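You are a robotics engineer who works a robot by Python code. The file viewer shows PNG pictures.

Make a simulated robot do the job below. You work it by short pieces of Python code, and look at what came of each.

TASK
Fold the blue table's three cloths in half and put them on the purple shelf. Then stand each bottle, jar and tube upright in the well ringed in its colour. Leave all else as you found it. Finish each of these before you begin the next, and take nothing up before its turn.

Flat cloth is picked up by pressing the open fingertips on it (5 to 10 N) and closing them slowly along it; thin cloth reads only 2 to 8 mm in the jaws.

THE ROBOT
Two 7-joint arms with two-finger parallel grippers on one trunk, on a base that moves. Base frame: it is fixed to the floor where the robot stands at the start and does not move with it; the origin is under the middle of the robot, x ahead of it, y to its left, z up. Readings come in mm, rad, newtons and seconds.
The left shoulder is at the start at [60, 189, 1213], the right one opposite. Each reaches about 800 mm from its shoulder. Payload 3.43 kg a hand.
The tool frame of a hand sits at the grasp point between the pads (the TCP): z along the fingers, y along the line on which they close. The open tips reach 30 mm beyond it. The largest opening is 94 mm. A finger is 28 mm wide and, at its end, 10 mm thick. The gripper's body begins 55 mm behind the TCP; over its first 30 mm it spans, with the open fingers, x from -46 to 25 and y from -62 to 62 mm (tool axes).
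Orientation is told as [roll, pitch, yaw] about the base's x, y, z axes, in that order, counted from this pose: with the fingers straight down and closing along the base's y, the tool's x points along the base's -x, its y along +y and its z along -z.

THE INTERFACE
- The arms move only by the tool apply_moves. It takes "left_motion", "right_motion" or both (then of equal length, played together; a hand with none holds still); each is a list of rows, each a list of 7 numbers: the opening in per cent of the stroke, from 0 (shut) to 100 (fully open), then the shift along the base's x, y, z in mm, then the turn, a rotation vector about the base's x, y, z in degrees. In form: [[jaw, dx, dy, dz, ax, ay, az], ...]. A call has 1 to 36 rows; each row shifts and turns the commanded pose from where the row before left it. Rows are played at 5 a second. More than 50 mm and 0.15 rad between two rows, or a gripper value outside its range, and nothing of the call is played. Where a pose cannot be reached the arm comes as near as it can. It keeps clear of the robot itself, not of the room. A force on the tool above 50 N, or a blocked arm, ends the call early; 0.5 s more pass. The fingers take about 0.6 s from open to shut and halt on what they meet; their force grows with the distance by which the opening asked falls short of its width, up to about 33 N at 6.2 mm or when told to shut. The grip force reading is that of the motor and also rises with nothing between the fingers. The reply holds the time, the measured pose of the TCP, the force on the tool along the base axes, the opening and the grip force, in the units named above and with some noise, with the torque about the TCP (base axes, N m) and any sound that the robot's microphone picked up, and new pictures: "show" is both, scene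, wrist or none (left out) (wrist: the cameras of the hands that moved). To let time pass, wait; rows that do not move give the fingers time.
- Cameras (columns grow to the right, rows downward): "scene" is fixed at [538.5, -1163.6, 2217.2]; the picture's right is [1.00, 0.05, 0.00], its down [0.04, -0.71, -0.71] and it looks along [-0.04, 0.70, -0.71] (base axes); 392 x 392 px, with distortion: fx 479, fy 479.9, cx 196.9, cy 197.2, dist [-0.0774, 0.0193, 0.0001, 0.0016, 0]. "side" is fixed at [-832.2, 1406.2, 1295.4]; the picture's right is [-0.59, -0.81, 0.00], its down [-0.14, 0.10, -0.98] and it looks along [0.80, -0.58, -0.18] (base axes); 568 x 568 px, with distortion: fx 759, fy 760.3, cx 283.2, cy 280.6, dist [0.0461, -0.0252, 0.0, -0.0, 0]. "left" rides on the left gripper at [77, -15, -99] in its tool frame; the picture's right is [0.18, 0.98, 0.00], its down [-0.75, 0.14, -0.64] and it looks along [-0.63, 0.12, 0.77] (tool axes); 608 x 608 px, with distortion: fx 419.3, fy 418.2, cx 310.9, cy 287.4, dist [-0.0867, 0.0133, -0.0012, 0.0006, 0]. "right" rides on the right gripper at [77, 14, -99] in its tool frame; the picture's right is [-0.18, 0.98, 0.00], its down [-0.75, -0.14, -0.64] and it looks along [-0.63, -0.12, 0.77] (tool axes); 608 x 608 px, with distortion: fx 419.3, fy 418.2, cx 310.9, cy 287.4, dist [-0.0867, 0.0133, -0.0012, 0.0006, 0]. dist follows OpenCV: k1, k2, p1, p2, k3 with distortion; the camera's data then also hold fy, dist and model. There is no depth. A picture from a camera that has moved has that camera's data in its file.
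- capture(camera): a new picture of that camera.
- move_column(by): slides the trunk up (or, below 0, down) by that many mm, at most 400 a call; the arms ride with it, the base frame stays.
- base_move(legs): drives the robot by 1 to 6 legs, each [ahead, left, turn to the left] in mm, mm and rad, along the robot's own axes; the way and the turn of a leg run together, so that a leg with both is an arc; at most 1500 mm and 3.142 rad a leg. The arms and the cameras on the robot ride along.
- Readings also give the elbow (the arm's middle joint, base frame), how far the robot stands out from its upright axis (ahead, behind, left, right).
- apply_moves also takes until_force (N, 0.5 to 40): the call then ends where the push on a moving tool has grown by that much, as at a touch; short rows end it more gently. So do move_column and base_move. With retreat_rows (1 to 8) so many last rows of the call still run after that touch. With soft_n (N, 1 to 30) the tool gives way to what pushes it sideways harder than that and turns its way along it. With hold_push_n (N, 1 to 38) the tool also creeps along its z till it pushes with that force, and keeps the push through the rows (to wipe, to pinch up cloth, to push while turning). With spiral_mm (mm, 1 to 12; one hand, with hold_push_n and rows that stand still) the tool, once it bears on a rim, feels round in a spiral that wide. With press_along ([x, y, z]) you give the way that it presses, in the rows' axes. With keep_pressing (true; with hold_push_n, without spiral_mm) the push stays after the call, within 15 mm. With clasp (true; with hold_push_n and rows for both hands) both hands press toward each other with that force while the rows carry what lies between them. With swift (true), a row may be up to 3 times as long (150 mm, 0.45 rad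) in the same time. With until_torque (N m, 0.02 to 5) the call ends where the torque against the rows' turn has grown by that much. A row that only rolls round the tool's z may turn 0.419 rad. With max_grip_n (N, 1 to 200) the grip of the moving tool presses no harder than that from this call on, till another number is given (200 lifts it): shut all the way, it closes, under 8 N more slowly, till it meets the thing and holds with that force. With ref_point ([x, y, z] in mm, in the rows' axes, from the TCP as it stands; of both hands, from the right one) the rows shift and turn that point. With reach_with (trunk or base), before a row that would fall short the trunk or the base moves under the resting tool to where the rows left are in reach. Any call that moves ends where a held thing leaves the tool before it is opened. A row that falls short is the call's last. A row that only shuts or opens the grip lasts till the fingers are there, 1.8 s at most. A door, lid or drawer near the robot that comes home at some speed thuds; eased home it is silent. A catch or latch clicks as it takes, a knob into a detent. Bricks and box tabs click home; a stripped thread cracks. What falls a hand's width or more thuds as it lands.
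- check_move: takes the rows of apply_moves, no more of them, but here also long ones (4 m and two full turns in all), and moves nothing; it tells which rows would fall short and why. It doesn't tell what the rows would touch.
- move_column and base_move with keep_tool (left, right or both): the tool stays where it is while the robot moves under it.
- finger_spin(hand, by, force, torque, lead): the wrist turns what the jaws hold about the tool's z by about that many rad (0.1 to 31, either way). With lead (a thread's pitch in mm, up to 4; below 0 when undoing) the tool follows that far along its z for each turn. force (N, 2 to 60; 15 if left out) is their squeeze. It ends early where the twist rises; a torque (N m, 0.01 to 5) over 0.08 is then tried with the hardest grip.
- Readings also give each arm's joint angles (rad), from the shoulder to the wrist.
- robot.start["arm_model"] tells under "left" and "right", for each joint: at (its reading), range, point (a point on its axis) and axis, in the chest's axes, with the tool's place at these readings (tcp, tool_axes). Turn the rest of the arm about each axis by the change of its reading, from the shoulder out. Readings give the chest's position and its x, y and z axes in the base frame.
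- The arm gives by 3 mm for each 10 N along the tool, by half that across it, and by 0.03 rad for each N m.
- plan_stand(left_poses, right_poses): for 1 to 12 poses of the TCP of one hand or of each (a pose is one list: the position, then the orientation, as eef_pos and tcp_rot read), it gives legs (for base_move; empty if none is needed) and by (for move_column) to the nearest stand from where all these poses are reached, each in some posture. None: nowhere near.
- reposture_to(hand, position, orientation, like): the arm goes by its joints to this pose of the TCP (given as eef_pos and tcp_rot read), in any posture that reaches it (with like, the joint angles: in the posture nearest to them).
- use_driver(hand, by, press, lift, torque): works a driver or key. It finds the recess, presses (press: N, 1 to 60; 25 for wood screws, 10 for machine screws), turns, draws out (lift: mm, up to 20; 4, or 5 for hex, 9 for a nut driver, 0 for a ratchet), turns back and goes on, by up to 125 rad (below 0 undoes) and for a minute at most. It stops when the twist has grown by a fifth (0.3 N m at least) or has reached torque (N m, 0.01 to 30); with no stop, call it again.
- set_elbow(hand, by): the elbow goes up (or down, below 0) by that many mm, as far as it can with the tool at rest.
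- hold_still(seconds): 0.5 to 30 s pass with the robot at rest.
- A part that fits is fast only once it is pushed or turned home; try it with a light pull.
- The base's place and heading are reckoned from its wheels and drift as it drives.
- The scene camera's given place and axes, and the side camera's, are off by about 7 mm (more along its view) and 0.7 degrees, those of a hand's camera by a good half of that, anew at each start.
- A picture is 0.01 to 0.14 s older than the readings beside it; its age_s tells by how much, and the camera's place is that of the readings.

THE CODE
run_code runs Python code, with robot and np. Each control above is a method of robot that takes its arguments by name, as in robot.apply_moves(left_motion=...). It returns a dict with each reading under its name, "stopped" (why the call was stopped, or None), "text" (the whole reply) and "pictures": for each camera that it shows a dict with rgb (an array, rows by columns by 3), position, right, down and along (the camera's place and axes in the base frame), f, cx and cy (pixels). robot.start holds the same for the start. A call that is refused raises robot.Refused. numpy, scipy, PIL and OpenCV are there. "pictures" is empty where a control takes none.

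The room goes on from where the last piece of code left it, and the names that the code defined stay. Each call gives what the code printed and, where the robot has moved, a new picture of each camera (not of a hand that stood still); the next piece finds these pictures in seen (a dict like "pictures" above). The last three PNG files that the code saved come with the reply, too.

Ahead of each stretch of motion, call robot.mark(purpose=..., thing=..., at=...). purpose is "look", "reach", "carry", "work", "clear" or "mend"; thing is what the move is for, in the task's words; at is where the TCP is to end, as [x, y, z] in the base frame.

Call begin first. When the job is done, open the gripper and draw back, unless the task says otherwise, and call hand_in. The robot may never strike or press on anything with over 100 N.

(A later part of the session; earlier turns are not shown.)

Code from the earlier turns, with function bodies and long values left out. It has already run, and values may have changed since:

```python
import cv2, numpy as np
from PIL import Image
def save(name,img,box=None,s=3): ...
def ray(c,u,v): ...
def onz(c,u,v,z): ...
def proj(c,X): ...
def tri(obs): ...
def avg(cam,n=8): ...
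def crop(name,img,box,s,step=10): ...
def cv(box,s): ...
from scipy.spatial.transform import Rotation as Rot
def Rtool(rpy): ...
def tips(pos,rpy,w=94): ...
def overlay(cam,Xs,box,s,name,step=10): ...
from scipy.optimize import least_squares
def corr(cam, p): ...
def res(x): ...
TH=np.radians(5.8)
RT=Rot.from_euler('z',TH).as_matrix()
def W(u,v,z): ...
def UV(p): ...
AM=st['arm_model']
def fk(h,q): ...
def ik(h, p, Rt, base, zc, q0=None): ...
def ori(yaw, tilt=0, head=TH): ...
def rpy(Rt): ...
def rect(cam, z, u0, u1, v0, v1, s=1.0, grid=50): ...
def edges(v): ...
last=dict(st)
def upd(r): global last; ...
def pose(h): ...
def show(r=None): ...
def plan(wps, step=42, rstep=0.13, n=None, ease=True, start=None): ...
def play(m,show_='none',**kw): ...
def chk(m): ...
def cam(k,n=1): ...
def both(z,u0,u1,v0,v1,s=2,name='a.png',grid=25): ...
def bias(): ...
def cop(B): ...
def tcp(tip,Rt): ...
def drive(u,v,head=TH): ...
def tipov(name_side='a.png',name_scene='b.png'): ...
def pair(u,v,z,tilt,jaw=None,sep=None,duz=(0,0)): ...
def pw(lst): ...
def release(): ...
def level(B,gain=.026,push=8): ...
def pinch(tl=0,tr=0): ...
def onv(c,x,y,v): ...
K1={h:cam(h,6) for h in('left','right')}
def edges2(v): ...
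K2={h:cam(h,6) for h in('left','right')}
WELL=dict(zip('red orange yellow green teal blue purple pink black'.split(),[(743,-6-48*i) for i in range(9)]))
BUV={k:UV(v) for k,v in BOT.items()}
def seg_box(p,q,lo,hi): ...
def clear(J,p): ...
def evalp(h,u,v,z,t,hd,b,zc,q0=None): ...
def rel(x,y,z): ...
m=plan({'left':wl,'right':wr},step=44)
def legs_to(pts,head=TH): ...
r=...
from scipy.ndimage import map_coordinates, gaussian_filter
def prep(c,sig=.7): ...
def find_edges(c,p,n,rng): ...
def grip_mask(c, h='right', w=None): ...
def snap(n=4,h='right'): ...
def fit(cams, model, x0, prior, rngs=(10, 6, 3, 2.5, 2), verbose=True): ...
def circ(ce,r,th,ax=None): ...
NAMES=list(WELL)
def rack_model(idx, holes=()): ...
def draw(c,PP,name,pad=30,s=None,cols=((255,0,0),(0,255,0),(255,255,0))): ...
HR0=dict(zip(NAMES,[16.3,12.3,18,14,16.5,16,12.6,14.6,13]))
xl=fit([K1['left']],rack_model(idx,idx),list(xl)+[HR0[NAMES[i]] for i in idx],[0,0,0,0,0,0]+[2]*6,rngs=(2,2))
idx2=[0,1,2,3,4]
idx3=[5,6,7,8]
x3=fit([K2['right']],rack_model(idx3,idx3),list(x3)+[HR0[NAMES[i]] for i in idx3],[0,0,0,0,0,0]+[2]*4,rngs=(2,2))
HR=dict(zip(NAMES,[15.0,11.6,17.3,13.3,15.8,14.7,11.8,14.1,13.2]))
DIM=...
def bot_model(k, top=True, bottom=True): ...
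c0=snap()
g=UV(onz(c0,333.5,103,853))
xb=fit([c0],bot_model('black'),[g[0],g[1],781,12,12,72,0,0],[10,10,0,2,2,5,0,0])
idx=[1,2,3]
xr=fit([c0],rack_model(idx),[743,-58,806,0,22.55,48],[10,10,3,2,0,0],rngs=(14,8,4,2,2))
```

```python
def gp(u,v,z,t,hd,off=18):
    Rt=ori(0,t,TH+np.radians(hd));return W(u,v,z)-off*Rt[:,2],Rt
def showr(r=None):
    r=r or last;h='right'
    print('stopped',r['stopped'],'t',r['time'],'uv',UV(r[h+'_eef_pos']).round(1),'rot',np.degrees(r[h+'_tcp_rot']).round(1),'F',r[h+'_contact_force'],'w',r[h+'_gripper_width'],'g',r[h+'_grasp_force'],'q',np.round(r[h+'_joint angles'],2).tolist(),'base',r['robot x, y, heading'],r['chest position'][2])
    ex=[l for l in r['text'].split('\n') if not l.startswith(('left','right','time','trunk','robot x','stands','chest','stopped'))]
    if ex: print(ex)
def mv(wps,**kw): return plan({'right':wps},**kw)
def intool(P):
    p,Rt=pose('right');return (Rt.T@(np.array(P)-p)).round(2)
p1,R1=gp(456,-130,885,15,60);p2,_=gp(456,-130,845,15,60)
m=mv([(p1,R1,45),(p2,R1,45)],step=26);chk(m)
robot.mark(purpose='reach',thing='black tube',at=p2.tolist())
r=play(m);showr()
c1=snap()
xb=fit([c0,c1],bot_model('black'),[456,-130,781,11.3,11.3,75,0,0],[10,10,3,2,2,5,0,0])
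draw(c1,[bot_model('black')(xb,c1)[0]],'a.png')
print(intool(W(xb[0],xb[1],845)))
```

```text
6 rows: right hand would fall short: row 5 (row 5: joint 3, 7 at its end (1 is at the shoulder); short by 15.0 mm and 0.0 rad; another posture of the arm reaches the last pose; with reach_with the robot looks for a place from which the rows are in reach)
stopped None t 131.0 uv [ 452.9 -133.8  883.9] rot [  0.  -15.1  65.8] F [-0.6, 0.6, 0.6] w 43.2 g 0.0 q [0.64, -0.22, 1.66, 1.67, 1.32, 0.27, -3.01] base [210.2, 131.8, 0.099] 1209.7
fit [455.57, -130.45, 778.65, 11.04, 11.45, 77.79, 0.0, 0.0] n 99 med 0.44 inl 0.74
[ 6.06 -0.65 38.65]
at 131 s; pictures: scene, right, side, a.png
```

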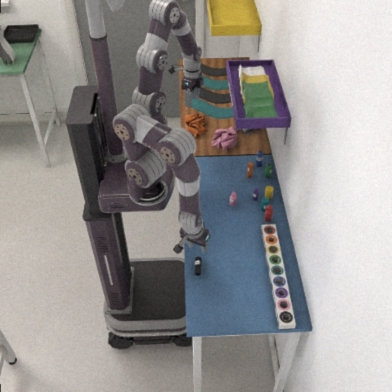

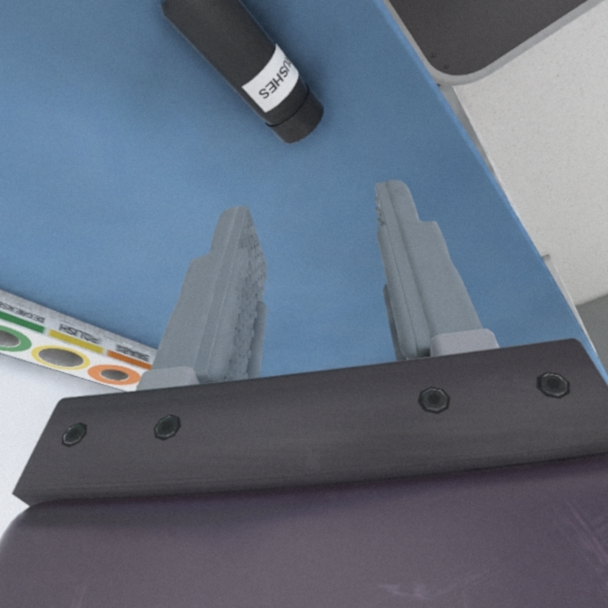

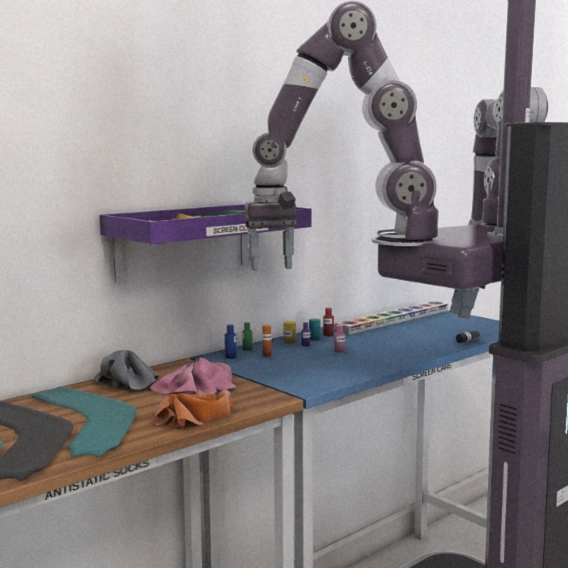

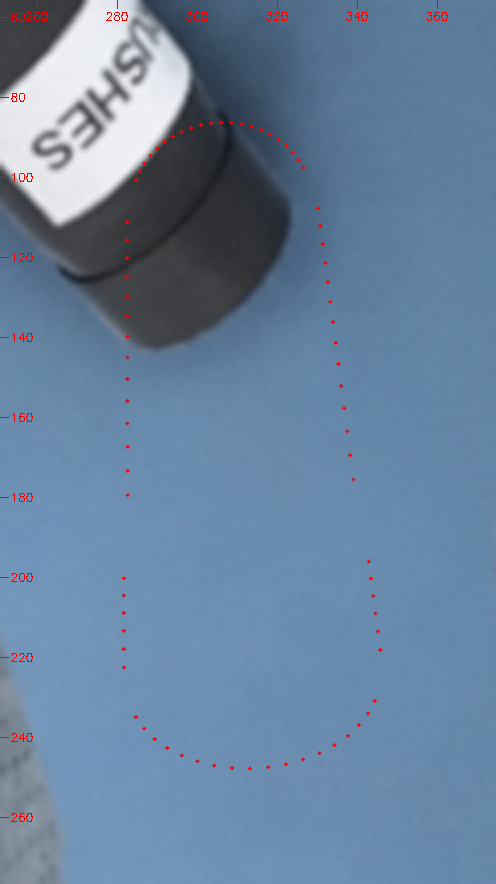

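```python
print(last['text'])
print(m)
c2=snap();cS=cam('scene',10);cD=cam('side',10)
print(np.abs(c2['rgb'].astype(float)-c1['rgb']).max())
crop('a.png',cS['rgb'],(165,215,235,300),10,5)
crop('b.png',cD['rgb'],(425,280,505,360),10,5)
Image.fromarray(rect(c2,792,390,540,-260,-90,5,10)).save('c.png')
```

```text
time: 131.0
left_eef_pos: [406.6, 554.1, 1079.5]
left_tcp_rot: [-0.006, 0.002, -0.43]
left_contact_force: [-0.2, -0.2, 0.2]
left_moment: [0.02, -0.02, 0.04]
left_gripper_width: 56.8
left_grasp_force: 0.1
left_joint angles: [0.899, 0.225, 0.054, 2.375, -0.002, 0.492, -1.421]
left_elbow: [321.0, 422.9, 1508.0]
right_eef_pos: [464.1, -87.3, 883.9]
right_tcp_rot: [0.0, -0.263, 1.148]
right_contact_force: [-0.6, 0.6, 0.6]
right_moment: [-0.09, -0.08, 0.0]
right_gripper_width: 43.2
right_grasp_force: 0.0
right_joint angles: [0.644, -0.223, 1.663, 1.667, 1.316, 0.271, -3.009]
right_elbow: [403.9, -113.0, 1350.9]
right hand out of reach, approached as far as the arm can: row 5 (row 5: joint 3, 7 at its end (1 is at the shoulder); short by 15.0 mm and 0.0 rad)
right joints allow a turn about the tool's z of: [6.283, 0.0]
trunk travel left (down, up): [-784.0, 206.0]
robot x, y, heading: [210.2, 131.8, 0.099]
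stands out: [280.0, 240.0, 460.0, 350.0]
chest position: [218.6, 135.4, 1209.7]
chest axes: [[0.9955, 0.0952, -0.0004], [-0.0952, 0.9955, -0.0003], [0.0004, 0.0003, 1.0]]
{'right_motion': [[45.0, -3.6266868634739353, 0.08304848541973797, -8.51981886875376, -0.023821116786757413, -0.006205343515424299, 0.0026719311594426342], [45.0, -6.644400606593592, 0.15215193030780938, -19.17177403674623, -0.043642323913251575, -0.011368720203903029, 0.004895206474917687], [45.0, -2.735716657541275, 0.06264591719636314, -19.476173770284504, -0.017968969598975655, -0.00468087327634642, 0.002015516325467626], [45.0, 0.0, 0.0, -19.80325248654458, 0.0, 0.0, 0.0], [45.0, 0.0, 0.0, -14.066743362432817, 0.0, 0.0, 0.0], [45.0, 0.0, 0.0, -6.075572602034754, 0.0, 0.0, 0.0]]}
11.0
at 131 s; pictures: a.png, b.png, c.png
```

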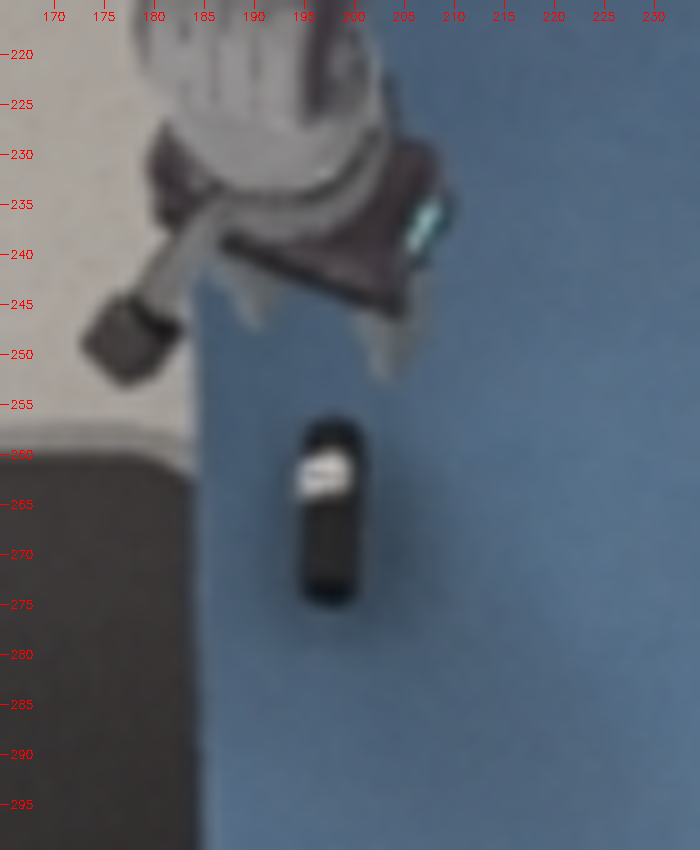

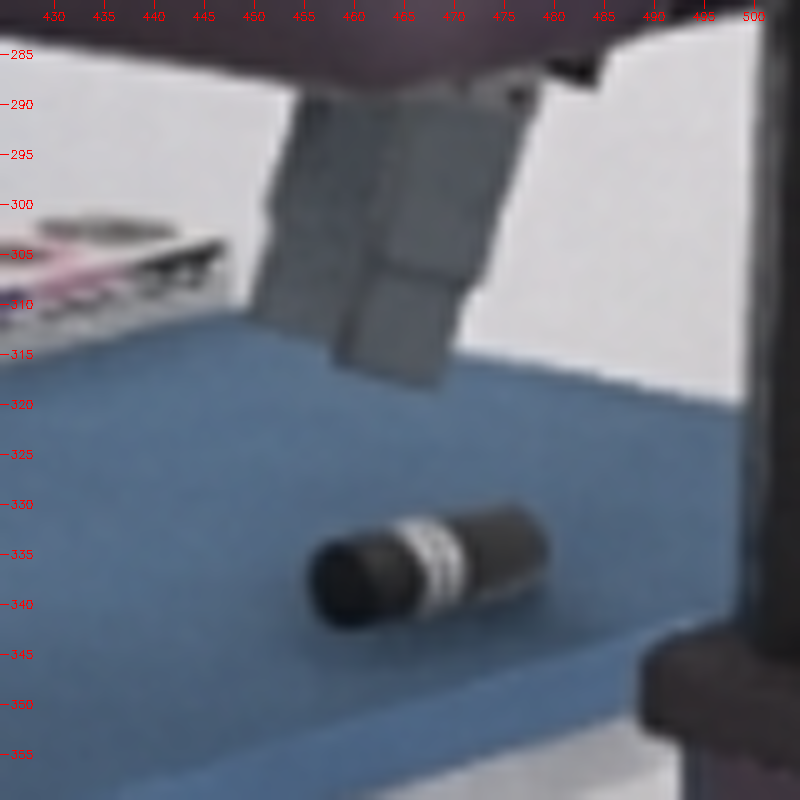

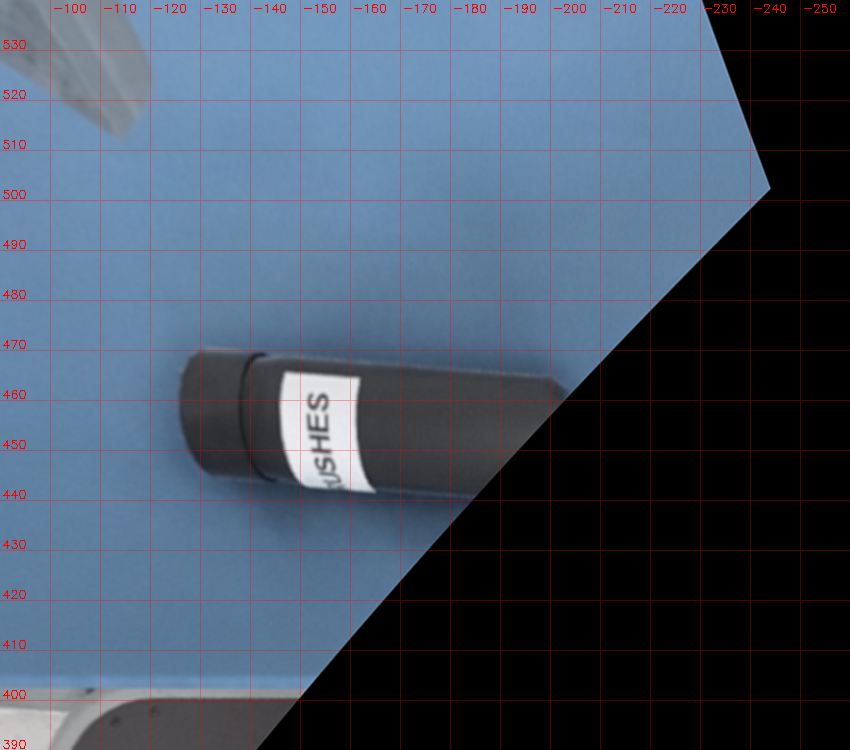

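```python
def go(m,**kw):
    n=len(next(iter(m.values())))
    assert n<=36,n
    t=robot.check_move(**m)['text']
    if not t.startswith('every row is in reach'):
        print('NOT PLAYED:',t[:500]);return None
    r=play(m,**kw);showr();return r
def test(m):
    t=robot.check_move(**m)['text'];return len(next(iter(m.values()))),t[:260]
AXD=np.degrees(np.arctan2(-70,-5.0))   # cap -> bottom direction in table axes
print(AXD)
def lie(tp,head=AXD): return ori(180,tp,TH+np.radians(head))
qn=np.array(last['right_joint angles'])
for b,zc in(((222,110),1210),((222,110),1300),((222,110),1400),((120,110),1210),((120,60),1210),((150,110),1300)):
    bb=W(*b,0)
    for tp in(30,45,55):
        Rt=lie(tp);p=W(456,-148,792.5)-20*Rt[:,2];out=[]
        for q0 in(qn,[.3,.6,.8,1.5,-1.5,-.6,-.5],[.3,.6,.8,1.5,2,.6,2.5]):
            q,e,J=ik('right',p,Rt,(bb[0],bb[1],TH),zc,q0);out.append((round(e),q.round(1).tolist()))
        print(b,zc,tp,out)
```

```text
-94.08561677997488
(222, 110) 1210 30 [(0, [-0.2, 0.4, 1.6, 1.3, 1.6, -0.5, -2.9]), (0, [-0.2, 0.5, 1.5, 1.4, -1.6, 0.5, 0.4]), (20, [-0.2, 0.4, 1.7, 1.2, 2.0, -0.5, 3.0])]
(222, 110) 1210 45 [(0, [-0.5, 0.7, 1.4, 1.2, 1.9, -0.7, -2.9]), (0, [-0.5, 0.8, 1.2, 1.4, -1.3, 0.7, 0.4]), (19, [-0.4, 0.6, 1.7, 0.9, 2.2, -0.8, 3.0])]
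(222, 110) 1210 55 [(0, [-0.6, 0.9, 1.3, 1.1, 2.1, -0.9, -3.0]), (0, [-0.6, 1.0, 1.0, 1.4, -1.1, 0.8, 0.3]), (17, [-0.5, 0.7, 1.7, 0.7, 2.3, -1.0, 3.0])]
(222, 110) 1300 30 [(0, [-0.2, 0.9, 1.5, 0.9, 1.5, -0.5, -2.7]), (0, [-0.2, 0.9, 1.4, 1.0, -1.6, 0.5, 0.4]), (20, [-0.2, 0.9, 1.7, 0.6, 2.0, -0.5, 3.0])]
(222, 110) 1300 45 [(0, [-0.5, 1.2, 1.2, 1.0, 1.9, -0.7, -2.9]), (0, [-0.5, 1.2, 1.0, 1.1, -1.3, 0.7, 0.4]), (12, [-0.4, 1.1, 1.7, 0.3, 2.2, -0.8, 3.0])]
(222, 110) 1300 55 [(0, [-0.6, 1.3, 1.1, 0.9, 2.1, -0.9, -3.0]), (0, [-0.6, 1.4, 0.8, 1.1, -1.1, 0.8, 0.3]), (2, [-0.5, 1.3, 1.7, 0.1, 2.3, -1.0, 3.0])]
(222, 110) 1400 30 [(0, [-0.2, 1.5, 1.1, 0.7, 1.5, -0.5, -2.7]), (0, [-0.2, 1.5, 1.1, 0.7, -1.6, 0.5, 0.4]), (2, [-0.2, 1.5, 1.6, 0.0, 2.0, -0.5, 3.0])]
(222, 110) 1400 45 [(0, [-0.5, 1.7, 0.8, 0.7, 1.9, -0.7, -2.9]), (0, [-0.5, 1.8, 0.7, 0.9, -1.2, 0.7, 0.3]), (2, [-0.4, 1.7, 1.3, 0.0, 2.2, -0.8, 3.0])]
(222, 110) 1400 55 [(0, [-0.6, 2.0, 0.5, 0.8, 2.1, -0.9, -3.0]), (0, [-0.6, 2.0, 0.5, 0.8, -1.0, 0.9, 0.1]), (0, [-0.6, 1.9, 1.0, 0.1, 2.3, -1.1, 3.0])]
(120, 110) 1210 30 [(0, [-0.2, 0.9, 0.8, 1.5, 1.7, -0.5, -3.0]), (0, [-0.2, 0.8, 1.0, 1.4, -1.4, 0.5, 0.0]), (0, [-0.2, 0.6, 1.3, 1.2, 1.9, -0.5, 3.0])]
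(120, 110) 1210 45 [(0, [-0.3, 1.1, 0.6, 1.5, 1.8, -0.8, -3.0]), (0, [-0.3, 1.0, 0.9, 1.3, -1.2, 0.8, 0.0]), (0, [-0.3, 0.8, 1.3, 1.0, 2.0, -0.8, 3.0])]
(120, 110) 1210 55 [(0, [-0.4, 1.4, 0.3, 1.6, 1.9, -0.9, -3.0]), (0, [-0.4, 1.1, 0.8, 1.3, -1.1, 1.0, 0.0]), (0, [-0.4, 1.0, 1.2, 0.9, 2.1, -1.0, 3.0])]
(120, 60) 1210 30 [(0, [-0.3, 0.9, 0.7, 1.6, 1.8, -0.5, -3.0]), (0, [-0.3, 0.8, 0.9, 1.4, -1.2, 0.5, 0.0]), (0, [-0.3, 0.7, 1.2, 1.2, 2.1, -0.6, 3.0])]
(120, 60) 1210 45 [(0, [-0.5, 1.3, 0.1, 1.8, 2.0, -0.7, -3.0]), (0, [-0.5, 1.0, 0.7, 1.3, -1.0, 0.8, -0.0]), (0, [-0.5, 0.9, 1.1, 1.0, 2.2, -0.9, 3.0])]
(120, 60) 1210 55 [(6, [-0.5, 1.6, -0.2, 1.8, 2.1, -0.9, -3.0]), (0, [-0.5, 1.3, 0.5, 1.4, -1.0, 1.0, 0.0]), (0, [-0.5, 1.0, 1.0, 0.9, 2.2, -1.0, 3.0])]
(150, 110) 1300 30 [(0, [-0.2, 1.0, 1.2, 1.0, 1.7, -0.5, -3.0]), (0, [-0.2, 1.1, 1.1, 1.1, -1.5, 0.5, 0.2]), (0, [-0.2, 0.9, 1.5, 0.6, 1.9, -0.5, 3.0])]
(150, 110) 1300 45 [(0, [-0.3, 1.3, 0.8, 1.1, 1.9, -0.7, -3.0]), (0, [-0.3, 1.3, 0.8, 1.1, -1.3, 0.7, 0.1]), (0, [-0.3, 1.1, 1.4, 0.5, 2.1, -0.8, 3.0])]
(150, 110) 1300 55 [(0, [-0.4, 1.6, 0.5, 1.2, 2.0, -0.9, -3.0]), (0, [-0.4, 1.5, 0.7, 1.0, -1.1, 0.9, 0.1]), (0, [-0.4, 1.3, 1.2, 0.5, 2.1, -1.0, 3.0])]
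at 131 s; pictures: none, as the robot has not moved
```

```python
OFFS=np.array([-4,-11.])
EST={k:BUV[k][:2]+OFFS for k in BUV};TOP={k:BUV[k][2] for k in BUV}
k='pink';t,hd=20,32
u,v=EST[k]
pa,Ra=gp(u,v,TOP[k]+28,t,hd,23.5)
pm,Rm=gp(530,-10,915,18,45,23.5)
m=mv([(pm,Rm,40),(pa,Ra,36)],step=40)
robot.mark(purpose='reach',thing='pink bottle',at=gp(u,v,TOP[k]-7,t,hd,23.5)[0].tolist())
r=go(m)
def look_bottle(k,cams,u,v,zb=781,zs=1.5,name='a.png',x0=None,rngs=(12,7,4,2.5,2)):
    d=DIM[k];x0=[u,v,zb,d[0],d[1],d[2],0,0] if x0 is None else x0
    x=fit(cams,bot_model(k),x0,[10,10,zs,1.5,1.5,3,0,0],rngs=rngs)
    draw(cams[-1],[bot_model(k)(x,cams[-1])[0]],name);return x
if r:
    c0=snap();xb=look_bottle(k,[c0],u,v)
```

```text
stopped None t 134.2 uv [605.8 142.6 898.1] rot [  0.1 -19.8  37.7] F [-0.5, 0.3, 0.7] w 34.2 g 0.0 q [-0.62, 0.18, 1.4, 1.21, 2.23, -0.02, -2.18] base [210.2, 131.8, 0.099] 1210.0
fit [617.86, 155.41, 781.01, 13.7, 8.22, 65.05, 0.0, 0.0] n 80 med 0.15 inl 0.99
at 134 s; pictures: scene, right, side, a.png
```

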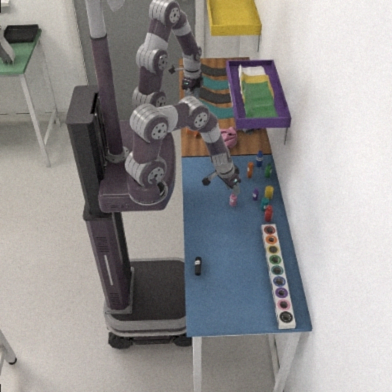

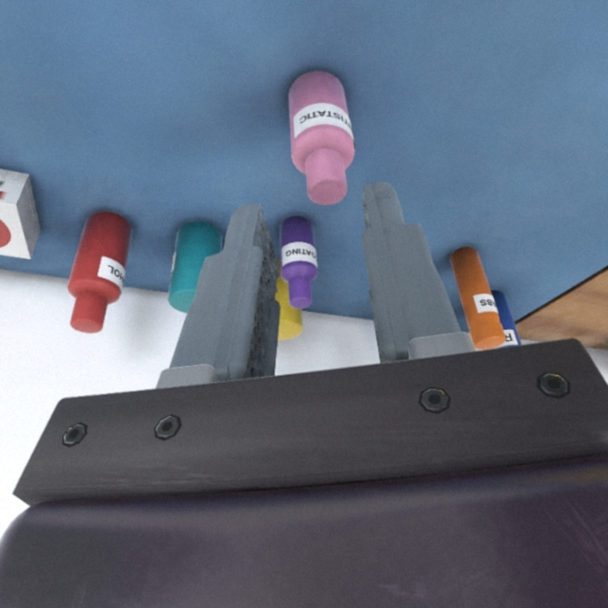

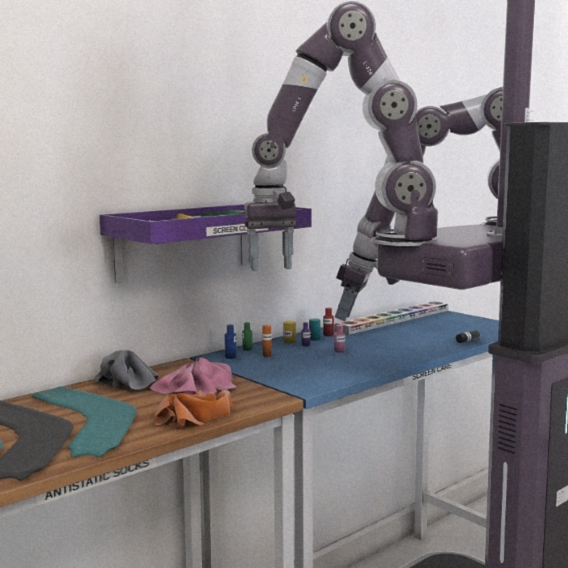

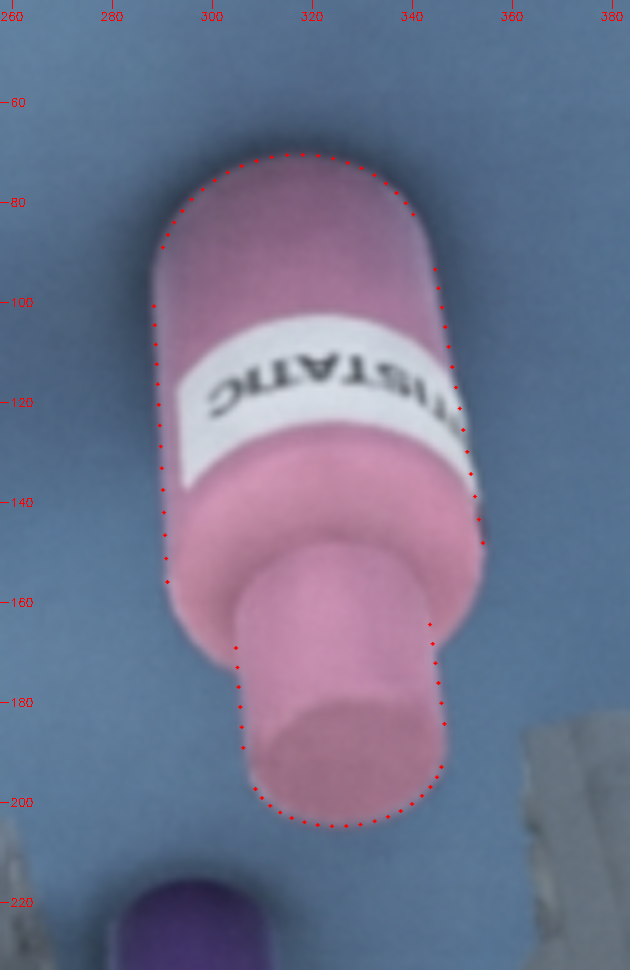

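```python
def jac(h,q):
    p,Rt,P=fk(h,q);J=np.zeros((6,7))
    for i in range(7):
        dq=q.copy();dq[i]+=1e-5;p2,R2,_=fk(h,dq);J[:3,i]=(p2-p)/1e-5;J[3:,i]=200*Rot.from_matrix(R2@Rt.T).as_rotvec()/1e-5
    return p,Rt,P,J
def chest():
    return np.array(last['chest position'],float),np.array(last['chest axes'],float).T
def sim(rows,q=None,h='right',verbose=True):
    q=np.array(last[h+'_joint angles'] if q is None else q,float);o,Rc=chest();p,Rt,_=fk(h,q);out=[];rg=np.array(AM[h]['range'])
    for r_ in rows:
        q_=q.copy()
        for s in range(2):
            p=p+Rc.T@np.array(r_[1:4])/2;Rt=Rot.from_rotvec(Rc.T@np.radians(r_[4:7])/2).as_matrix()@Rt
            for it in range(3):
                a_,b_,P,J=jac(h,q);e=np.r_[p-a_,200*Rot.from_matrix(Rt@b_.T).as_rotvec()]
                q=q+J.T@np.linalg.solve(J@J.T+np.eye(6)*4,e)
        Pw=P@Rc.T+o
        out.append((q.copy(),np.abs(q-q_).max(),clear(Pw,Pw[6]),np.minimum(q-rg[:,0],rg[:,1]-q).min()))
    if verbose:
        st_=max(1,len(out)//6)
        for i in sorted(set(list(range(0,len(out),st_))+[len(out)-1])): print('  ',i,out[i][0].round(2).tolist())
        print('   max step %.2f  shelf %.0f  limit margin %.2f'%(max(o_[1] for o_ in out),min(o_[2] for o_ in out),min(o_[3] for o_ in out)))
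    return out
print('check of the predictor on the last move');_=sim(m['right_motion'],[0.644,-0.223,1.663,1.667,1.316,0.271,-3.009])
u,v=xb[0]-1,xb[1]-.6
WELLH={k_:np.array([739.5,-17-48*i]) for i,k_ in enumerate(NAMES)}
m1=mv([gp(u,v,865,t,hd,23.5)+(36,),gp(u,v,840,t,hd,23.5)+(36,)],step=15)
m2=mv([gp(u,v,900,t,hd,23.5)+(0,),gp(670,-100,915,t,10,23.5)+(0,),gp(*WELLH['pink'],880,t,-15,23.5)+(0,)],start={'right':gp(u,v,840,t,hd,23.5)+(0,)})
mm={'right_motion':m1['right_motion']+m2['right_motion']};print(test(mm));_=sim(mm['right_motion'])
```

```text
check of the predictor on the last move
   0 [0.57, -0.27, 1.64, 1.71, 1.37, 0.28, -2.96]
   1 [0.39, -0.34, 1.6, 1.8, 1.5, 0.28, -2.83]
   2 [0.21, -0.37, 1.55, 1.84, 1.62, 0.26, -2.7]
   3 [0.03, -0.37, 1.52, 1.83, 1.73, 0.24, -2.58]
   4 [-0.12, -0.34, 1.51, 1.78, 1.84, 0.2, -2.48]
   5 [-0.26, -0.29, 1.5, 1.69, 1.93, 0.16, -2.38]
   6 [-0.38, -0.22, 1.5, 1.59, 2.01, 0.11, -2.3]
   7 [-0.48, -0.11, 1.48, 1.47, 2.08, 0.06, -2.24]
   8 [-0.56, 0.01, 1.45, 1.34, 2.14, 0.02, -2.18]
   9 [-0.61, 0.12, 1.42, 1.24, 2.17, -0.01, -2.14]
   10 [-0.63, 0.17, 1.4, 1.2, 2.19, -0.02, -2.13]
   max step 0.18  shelf 157  limit margin -0.06
(23, 'every row is in reach')
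   0 [-0.63, 0.2, 1.4, 1.18, 2.24, -0.03, -2.18]
   3 [-0.63, 0.27, 1.49, 1.01, 2.23, -0.03, -2.16]
   6 [-0.63, 0.19, 1.26, 1.33, 2.25, -0.03, -2.19]
   9 [-0.48, 0.08, 1.28, 1.43, 2.22, 0.0, -2.22]
   12 [-0.07, 0.09, 1.21, 1.54, 2.1, 0.08, -2.3]
   15 [0.25, 0.34, 0.9, 1.62, 1.95, 0.13, -2.28]
   18 [0.46, 0.74, 0.39, 1.7, 1.72, 0.13, -2.08]
   21 [0.59, 1.2, -0.21, 1.72, 0.83, 0.16, -1.16]
   22 [0.6, 1.22, -0.22, 1.68, 0.73, 0.17, -1.04]
   max step 0.42  shelf 144  limit margin 0.15
at 134 s; pictures: scene, side
```

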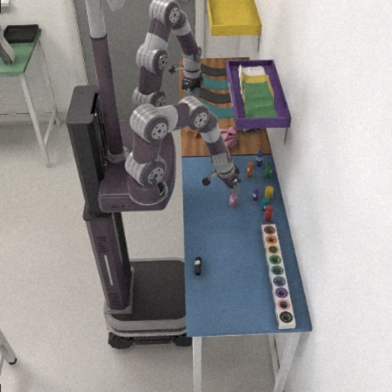

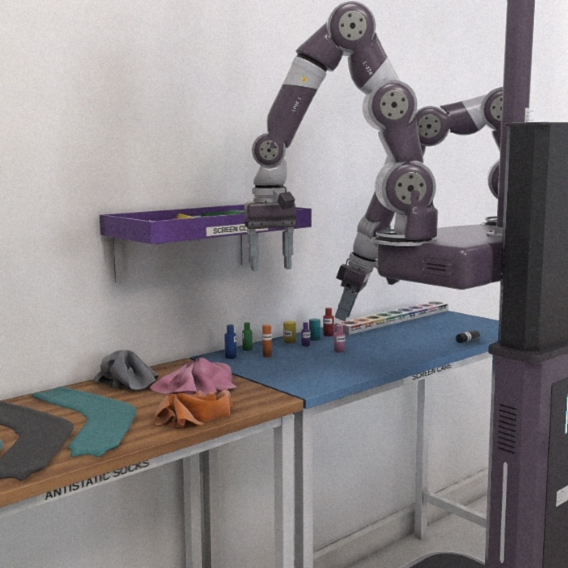

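```python
def go(m,need=.08,**kw):
    n=len(next(iter(m.values())));assert n<=36,n
    tx=robot.check_move(**m)['text']
    if not tx.startswith('every row is in reach'):
        print('NOT PLAYED:',tx[:500]);return None
    if 'right_motion' in m:
        o=sim(m['right_motion'],verbose=False);mg=min(x_[3] for x_ in o);cl=min(x_[2] for x_ in o)
        if mg<need or cl<60:
            print('NOT PLAYED: joint margin %.2f shelf %.0f'%(mg,cl));sim(m['right_motion']);return None
    r=play(m,**kw);showr();return r
r=go(m1)
if r:
    c1=snap();xb=look_bottle(k,[c0,c1],0,0,x0=xb,zs=3,rngs=(6,4,2.5,2))
    print('cap in tool',intool(W(xb[0],xb[1],xb[2]+xb[5]-7)))
```

```text
stopped None t 135.6 uv [610.6 150.7 861.5] rot [  0.1 -19.8  37.7] F [-0.6, 0.2, 0.5] w 34.2 g 0.1 q [-0.63, 0.3, 1.48, 1.0, 2.21, -0.03, -2.14] base [210.2, 131.8, 0.099] 1210.0
fit [617.49, 155.16, 781.47, 13.64, 8.06, 65.22, 0.0, 0.0] n 160 med 0.21 inl 0.96
cap in tool [-0.4   0.1  23.32]
at 136 s; pictures: scene, right, side, a.png
```

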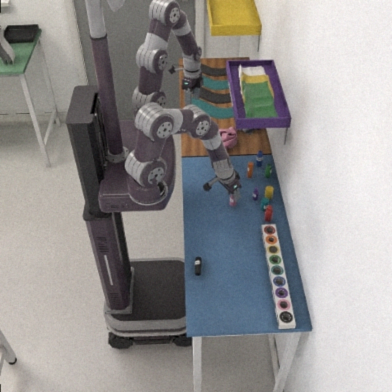

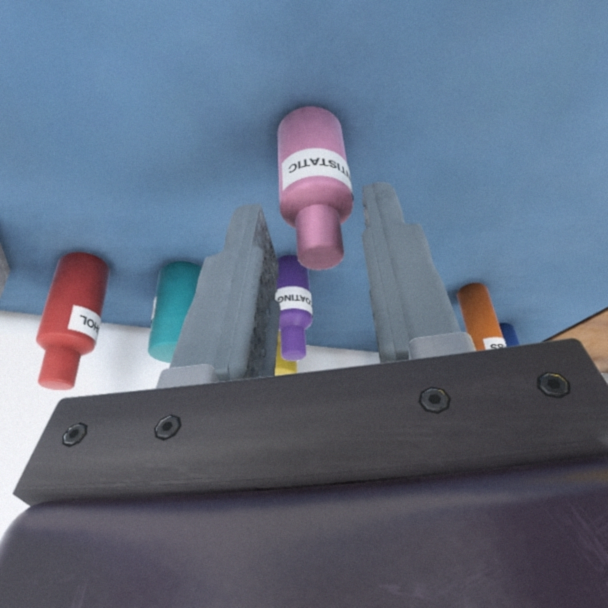

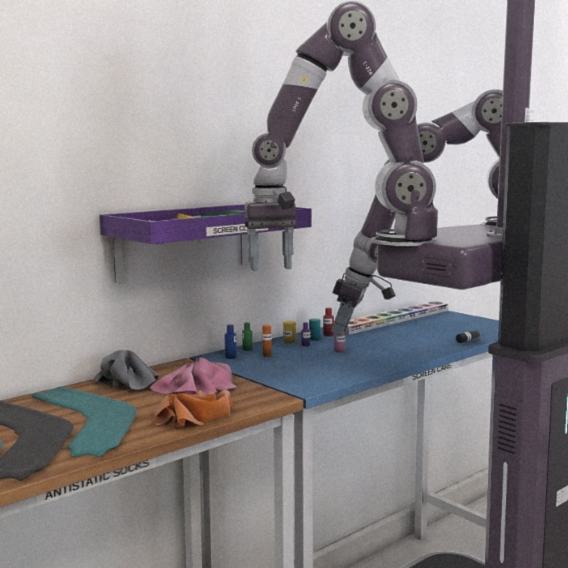

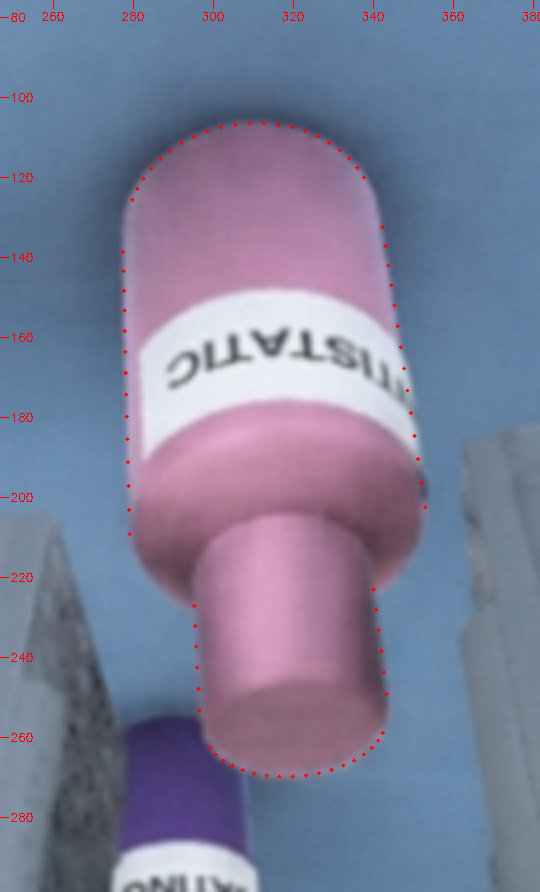

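```python
FIT={}
for kk in('red','purple','teal','orange'):
    u_,v_=BUV[kk][:2]+[0,-4];d=DIM[kk]
    FIT[kk]=fit([c0,c1],bot_model(kk),[u_,v_,781.5,d[0],d[1],d[2],0,0],[10,10,.5,1.5,1.5,3,0,0],rngs=(12,7,4,2.5,2))
draw(c0,[np.vstack([bot_model(kk)(FIT[kk],c0)[0] for kk in FIT])],'b.png')
robot.mark(purpose='reach',thing='pink bottle',at=pose('right')[0].tolist())
r=play({'right_motion':[[0,0,0,0,0,0,0]]},max_grip_n=22);showr()
def inhand(k,x0,name='a.png',lean=3):
    c=snap();x=fit([c],bot_model(k),x0,[3,3,0,0,0,0,lean,lean],rngs=(6,4,2.5,2))
    draw(c,[bot_model(k)(x,c)[0]],name);return x,c
xh,c2=inhand(k,xb)
BT=intool(W(*xh[:3]));print('bottom in tool',BT)
```

```text
fit [750.16, 61.25, 781.5, 14.35, 8.71, 75.58, 0.0, 0.0] n 159 med 0.24 inl 0.91
fit [713.35, 180.02, 781.49, 10.19, 6.98, 61.87, 0.0, 0.0] n 126 med 0.22 inl 0.87
fit [737.59, 119.29, 781.5, 13.71, 14.68, 56.76, 0.0, 0.0] n 75 med 0.25 inl 0.93
fit [707.01, 318.0, 781.5, 10.82, 11.47, 78.0, 0.0, 0.0] n 58 med 0.39 inl 0.95
stopped None t 137.2 uv [610.7 150.6 862.4] rot [  0.1 -20.1  37.7] F [0.1, 0.5, 2.7] w 14.8 g 19.0 q [-0.63, 0.28, 1.5, 0.99, 2.2, -0.03, -2.14] base [210.2, 131.8, 0.099] 1210.1
fit [618.13, 154.79, 781.47, 13.64, 8.06, 65.22, 0.27, 0.14] n 49 med 0.1 inl 0.98
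bottom in tool [19.84 -0.47 78.92]
at 137 s; pictures: scene, right, side, b.png, a.png
```

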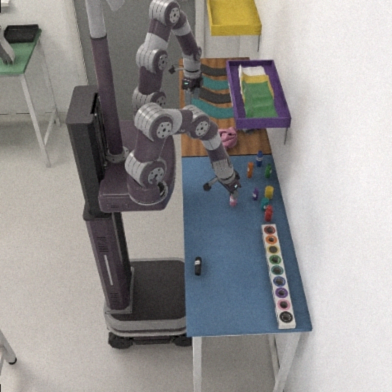

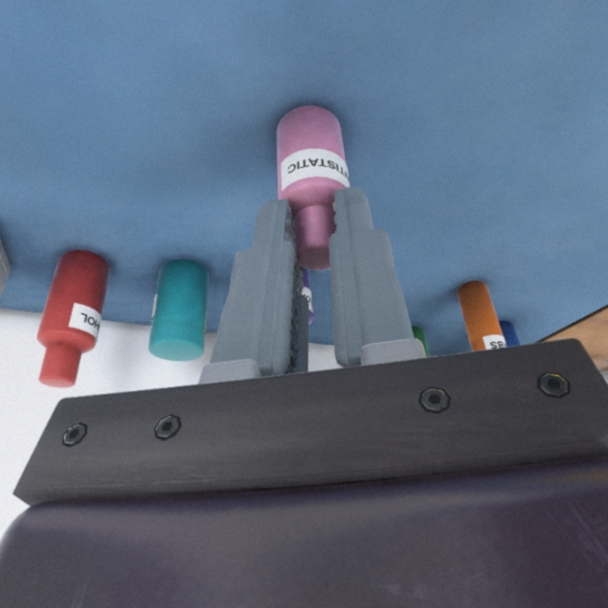

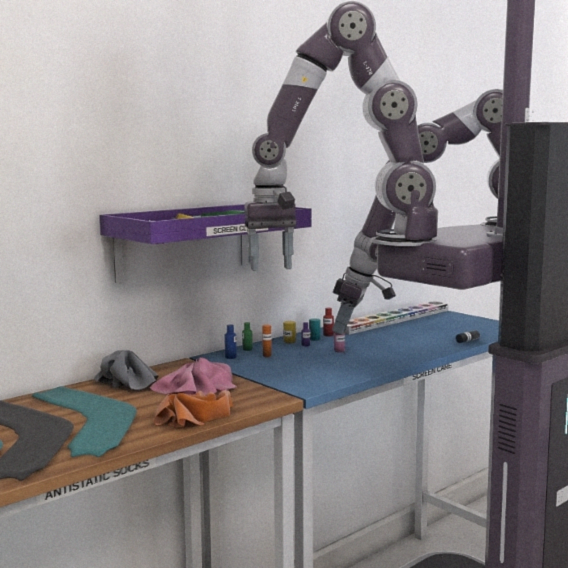

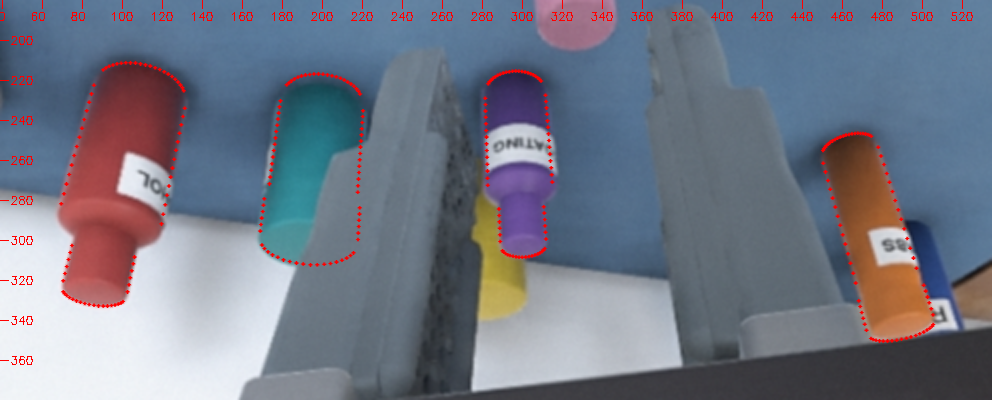

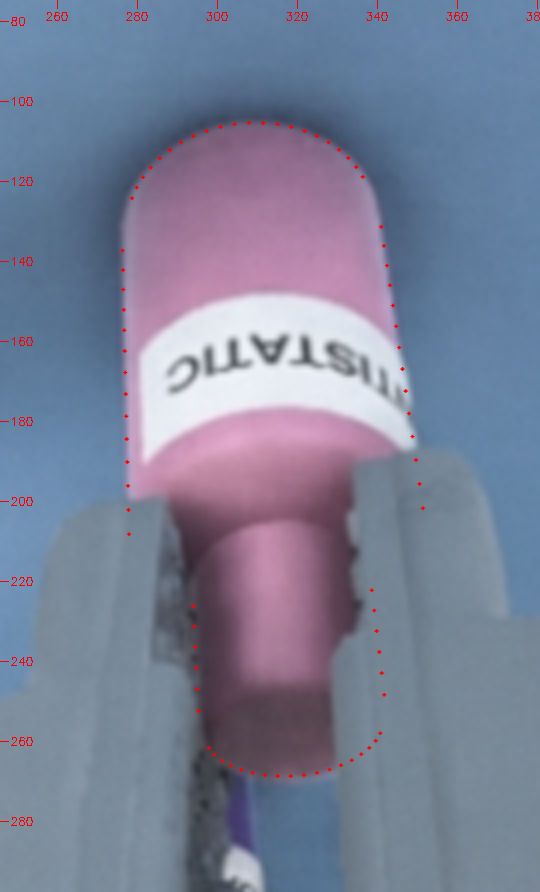

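```python
def bp(u,v,z,t,hd):
    Rt=ori(0,t,TH+np.radians(hd));return W(u,v,z)-Rt@BT,Rt
b0=xh[:3];wu,wv=WELLH['pink']
for name_,hs in(('A',(20,-10,-20)),('B',(0,-25,-30)),('C',(32,10,-10)),('D',(10,-35,-38))):
    m=mv([bp(b0[0],b0[1],812,t,hd)+(0,),bp(650,40,845,t,hs[0])+(0,),bp(722,-270,842,t,hs[1])+(0,),bp(wu,wv,816,t,hs[2])+(0,)],step=36)
    print(name_,test(m));_=sim(m['right_motion'])
```

```text
A (18, 'every row is in reach')
   0 [-0.63, 0.24, 1.43, 1.1, 2.21, -0.03, -2.14]
   3 [-0.43, 0.1, 1.32, 1.37, 2.19, -0.0, -2.19]
   6 [-0.12, 0.13, 1.25, 1.45, 2.12, 0.05, -2.24]
   9 [0.16, 0.32, 1.01, 1.52, 2.02, 0.09, -2.25]
   12 [0.38, 0.65, 0.54, 1.65, 1.85, 0.1, -2.14]
   15 [0.54, 1.16, -0.22, 1.81, 1.03, 0.1, -1.28]
   17 [0.58, 1.23, -0.23, 1.69, 0.65, 0.13, -0.87]
   max step 0.48  shelf 152  limit margin 0.23
B (22, 'every row is in reach')
   0 [-0.63, 0.25, 1.44, 1.08, 2.21, -0.03, -2.14]
   3 [-0.58, 0.1, 1.41, 1.23, 2.27, -0.09, -2.08]
   6 [-0.4, -0.03, 1.52, 1.21, 2.31, -0.18, -1.95]
   9 [-0.17, -0.0, 1.48, 1.24, 2.3, -0.15, -2.0]
   12 [0.08, 0.16, 1.28, 1.3, 2.31, -0.09, -2.13]
   15 [0.3, 0.46, 0.88, 1.44, 2.33, -0.03, -2.27]
   18 [0.46, 1.05, -0.09, 1.84, 2.36, -0.0, -2.36]
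   21 [0.55, 1.54, -0.87, 2.11, 1.14, 0.01, -1.17]
   max step 0.61  shelf 150  limit margin -0.41
C (18, 'every row is in reach')
   0 [-0.63, 0.24, 1.43, 1.1, 2.21, -0.03, -2.14]
   3 [-0.39, 0.17, 1.22, 1.45, 2.1, 0.07, -2.26]
   6 [-0.04, 0.28, 1.02, 1.58, 1.87, 0.17, -2.35]
   9 [0.25, 0.49, 0.74, 1.65, 1.64, 0.22, -2.29]
   12 [0.46, 0.78, 0.34, 1.7, 1.32, 0.24, -2.01]
   15 [0.59, 1.05, 0.03, 1.63, 0.95, 0.23, -1.47]
   17 [0.61, 1.15, -0.05, 1.57, 0.78, 0.21, -1.19]
   max step 0.20  shelf 152  limit margin 0.23
D (18, 'every row is in reach')
   0 [-0.63, 0.24, 1.43, 1.1, 2.21, -0.03, -2.14]
   3 [-0.46, 0.05, 1.4, 1.3, 2.25, -0.07, -2.11]
   6 [-0.19, 0.02, 1.43, 1.29, 2.27, -0.09, -2.08]
   9 [0.07, 0.14, 1.31, 1.27, 2.32, -0.12, -2.08]
   12 [0.29, 0.4, 1.01, 1.28, 2.43, -0.14, -2.19]
   15 [0.47, 0.79, 0.52, 1.36, 2.69, -0.14, -2.54]
   17 [0.53, 0.93, 0.38, 1.33, 2.84, -0.16, -2.72]
   max step 0.17  shelf 152  limit margin 0.02
at 137 s; pictures: scene, side
```

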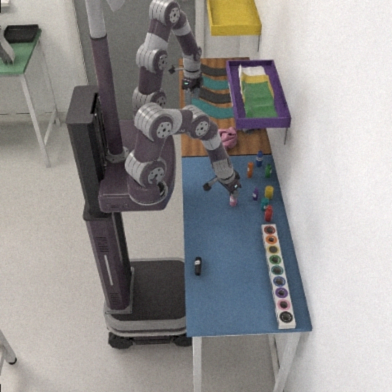

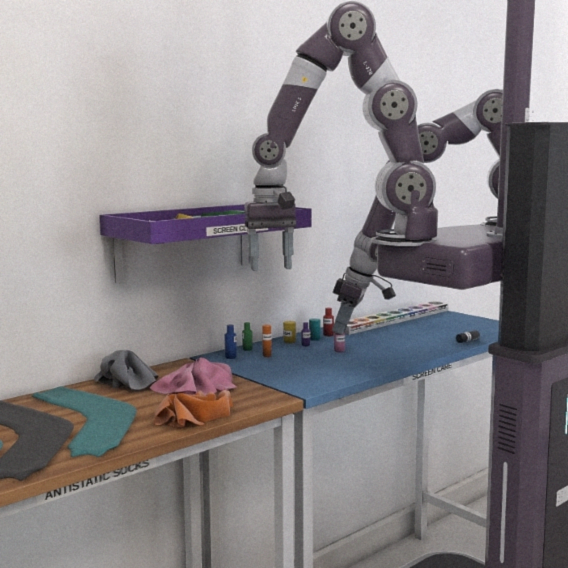

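```python
hw=-5
m=mv([bp(b0[0],b0[1],812,t,hd)+(0,),bp(650,40,845,t,32)+(0,),bp(722,-270,842,t,12)+(0,),bp(wu,wv,814,t,hw)+(0,)],step=36)
robot.mark(purpose='carry',thing='pink bottle',at=bp(wu,wv,783,t,hw)[0].tolist())
r=go(m)
PLACED={}
def bottle_mask(c,k,x,M,grow=1.5):
    b=W(*x[:3]);ax=W(np.tan(np.radians(x[6])),np.tan(np.radians(x[7])),1);th=np.linspace(0,6.28,24)
    for (z0,z1,r_) in((0,DIM[k][3]+3,x[3]),(DIM[k][3],x[5],x[4])):
        P=np.vstack([circ(b+ax*z,r_+grow,th)[0] for z in(z0-(1 if z0==0 else 0),z1+1)])
        if ((P-c['position'])@c['along']).min()>15: cv2.fillConvexPoly(M,cv2.convexHull(proj(c,P).clip(-2000,2000).astype(np.int32)),1)
def hover_fit(k,xh,nb=1,zs=2,n=5):
    global BT
    c=snap(n);p,Rt=pose('right');b=UV(p+Rt@BT);axw=RT.T@Rt@AXT
    x0=np.r_[b,xh[3:6],np.degrees(np.arctan2(axw[0],axw[2])),np.degrees(np.arctan2(axw[1],axw[2]))]
    # the bottle may only have turned about the grip or shifted a little
    x=fit([c],bot_model(k),x0,[1,1,.3,0,0,0,1,1],rngs=(3,2.5,2))
    print('in-hand shift',(x[:3]-b).round(2))
    c2=dict(c);c2['mask']=c['mask'].copy();bottle_mask(c,k,x,c2['mask'])
    for kk,xx in PLACED.items(): bottle_mask(c,kk,xx,c2['mask'],2.5)
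    i=NAMES.index(k);idx=[i]+[j for j in range(i-nb,i+nb+1) if j!=i and 0<=j<9]
    xr=fit([c2],rack_model(idx),[*WELLH[k],806,0,22.55,48],[10,10,zs,1.5,0,0],rngs=(14,8,4,2.5,2))
    th=np.linspace(0,6.28,48)
    draw(c,[bot_model(k)(x,c)[0],rack_model(idx)(xr,c)[0],circ(W(*xr[:3]),HR[k],th)[0]],'a.png',pad=15)
    print('well',xr[:3].round(2),'bottom',x[:3].round(2),'lean',x[6:].round(2),'to go',(xr[:3]-x[:3]).round(2))
    return x,xr,c
def axis_in_tool(x): 
    a_=W(np.tan(np.radians(x[6])),np.tan(np.radians(x[7])),1);return a_/np.linalg.norm(a_)
AXT=c2['tcp'][1].T@axis_in_tool(xh)
if r: x,xr,c3=hover_fit(k,xh)
```

```text
stopped None t 141.3 uv [ 731.6 -353.4  894.8] rot [ -0.2 -19.8   1.1] F [0.0, 0.4, -0.4] w 14.8 g 19.2 q [0.62, 1.15, -0.02, 1.53, 0.78, 0.25, -1.29] base [210.2, 131.8, 0.099] 1212.3
fit [740.19, -354.8, 813.83, 13.64, 8.06, 65.22, 1.31, 0.17] n 49 med 0.17 inl 0.94
in-hand shift [0.63 0.09 0.01]
fit [737.54, -355.38, 806.24, 0.13, 22.55, 48.0] n 131 med 0.23 inl 1.0
well [ 737.54 -355.38  806.24] bottom [ 740.19 -354.8   813.83] lean [1.31 0.17] to go [-2.65 -0.58 -7.59]
at 141 s; pictures: scene, right, side, a.png
```

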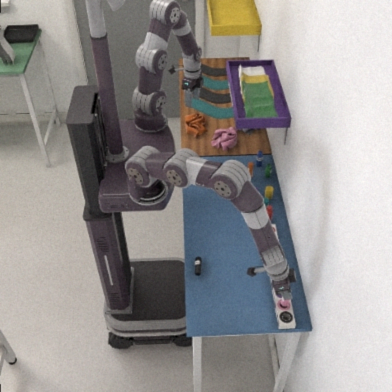

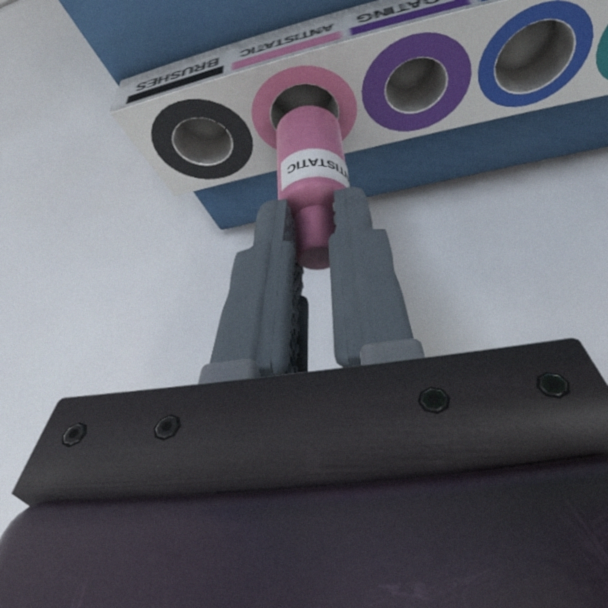

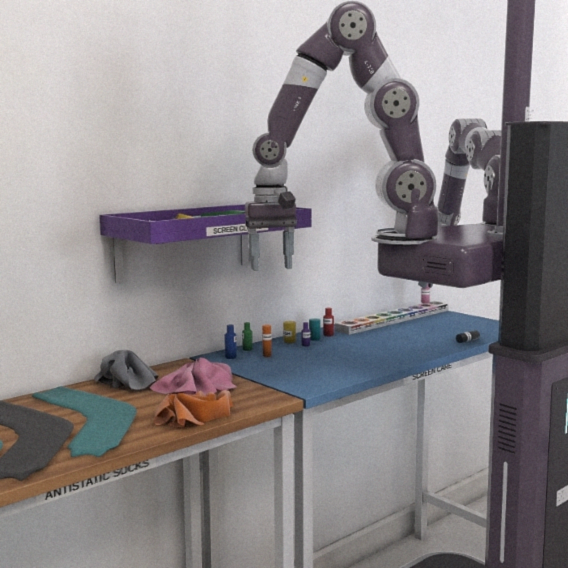

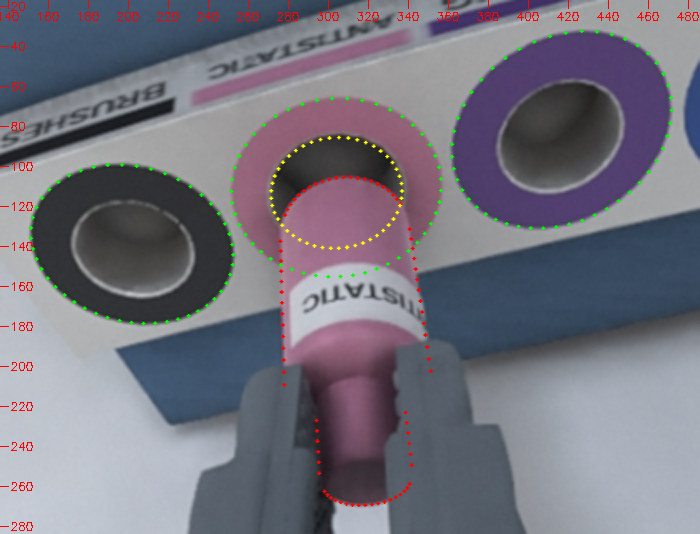

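```python
def insert(d,depth=26,f=4.5):
    # d: well top minus bottle bottom, table axes
    h=-d[2];first=max(h-4,0)
    rows=[[0,*W(d[0]*.7,d[1]*.7,-first*.5),0,0,0],[0,*W(d[0]*.3,d[1]*.3,-first*.5),0,0,0]]
    rest=h-first+depth;dz=[]
    while sum(dz)<rest-1e-6:
        s_=sum(dz)-(h-first);dz.append(min(rest-sum(dz),2.2 if (s_<2 or s_>depth-10) else 4.5))
    rows+=[[0,0,0,-z_,0,0,0] for z_ in dz]
    r=go({'right_motion':rows},until_force=f)
    if r:
        p,Rt=pose('right');print('bottom now',UV(p+Rt@BT).round(1),'M',r['right_moment'])
    return r
d=xr[:3]-x[:3];d[0]+=.3
r=insert(d)
```

```text
stopped stopped in row 11 (right hand): the force on the tool changed by as much as was asked; the commanded pose now lies on the row's line, as far along as the tool got t 144.0 uv [ 729.1 -354.3  869.2] rot [ -0.1 -19.8   1.1] F [0.2, 0.1, 0.3] w 14.8 g 19.4 q [0.63, 1.2, 0.02, 1.47, 0.88, 0.23, -1.39] base [210.2, 131.8, 0.099] 1212.2
bottom now [ 737.1 -355.6  788.2] M [-0.01, -0.01, 0.0]
at 144 s; pictures: scene, right, side
```

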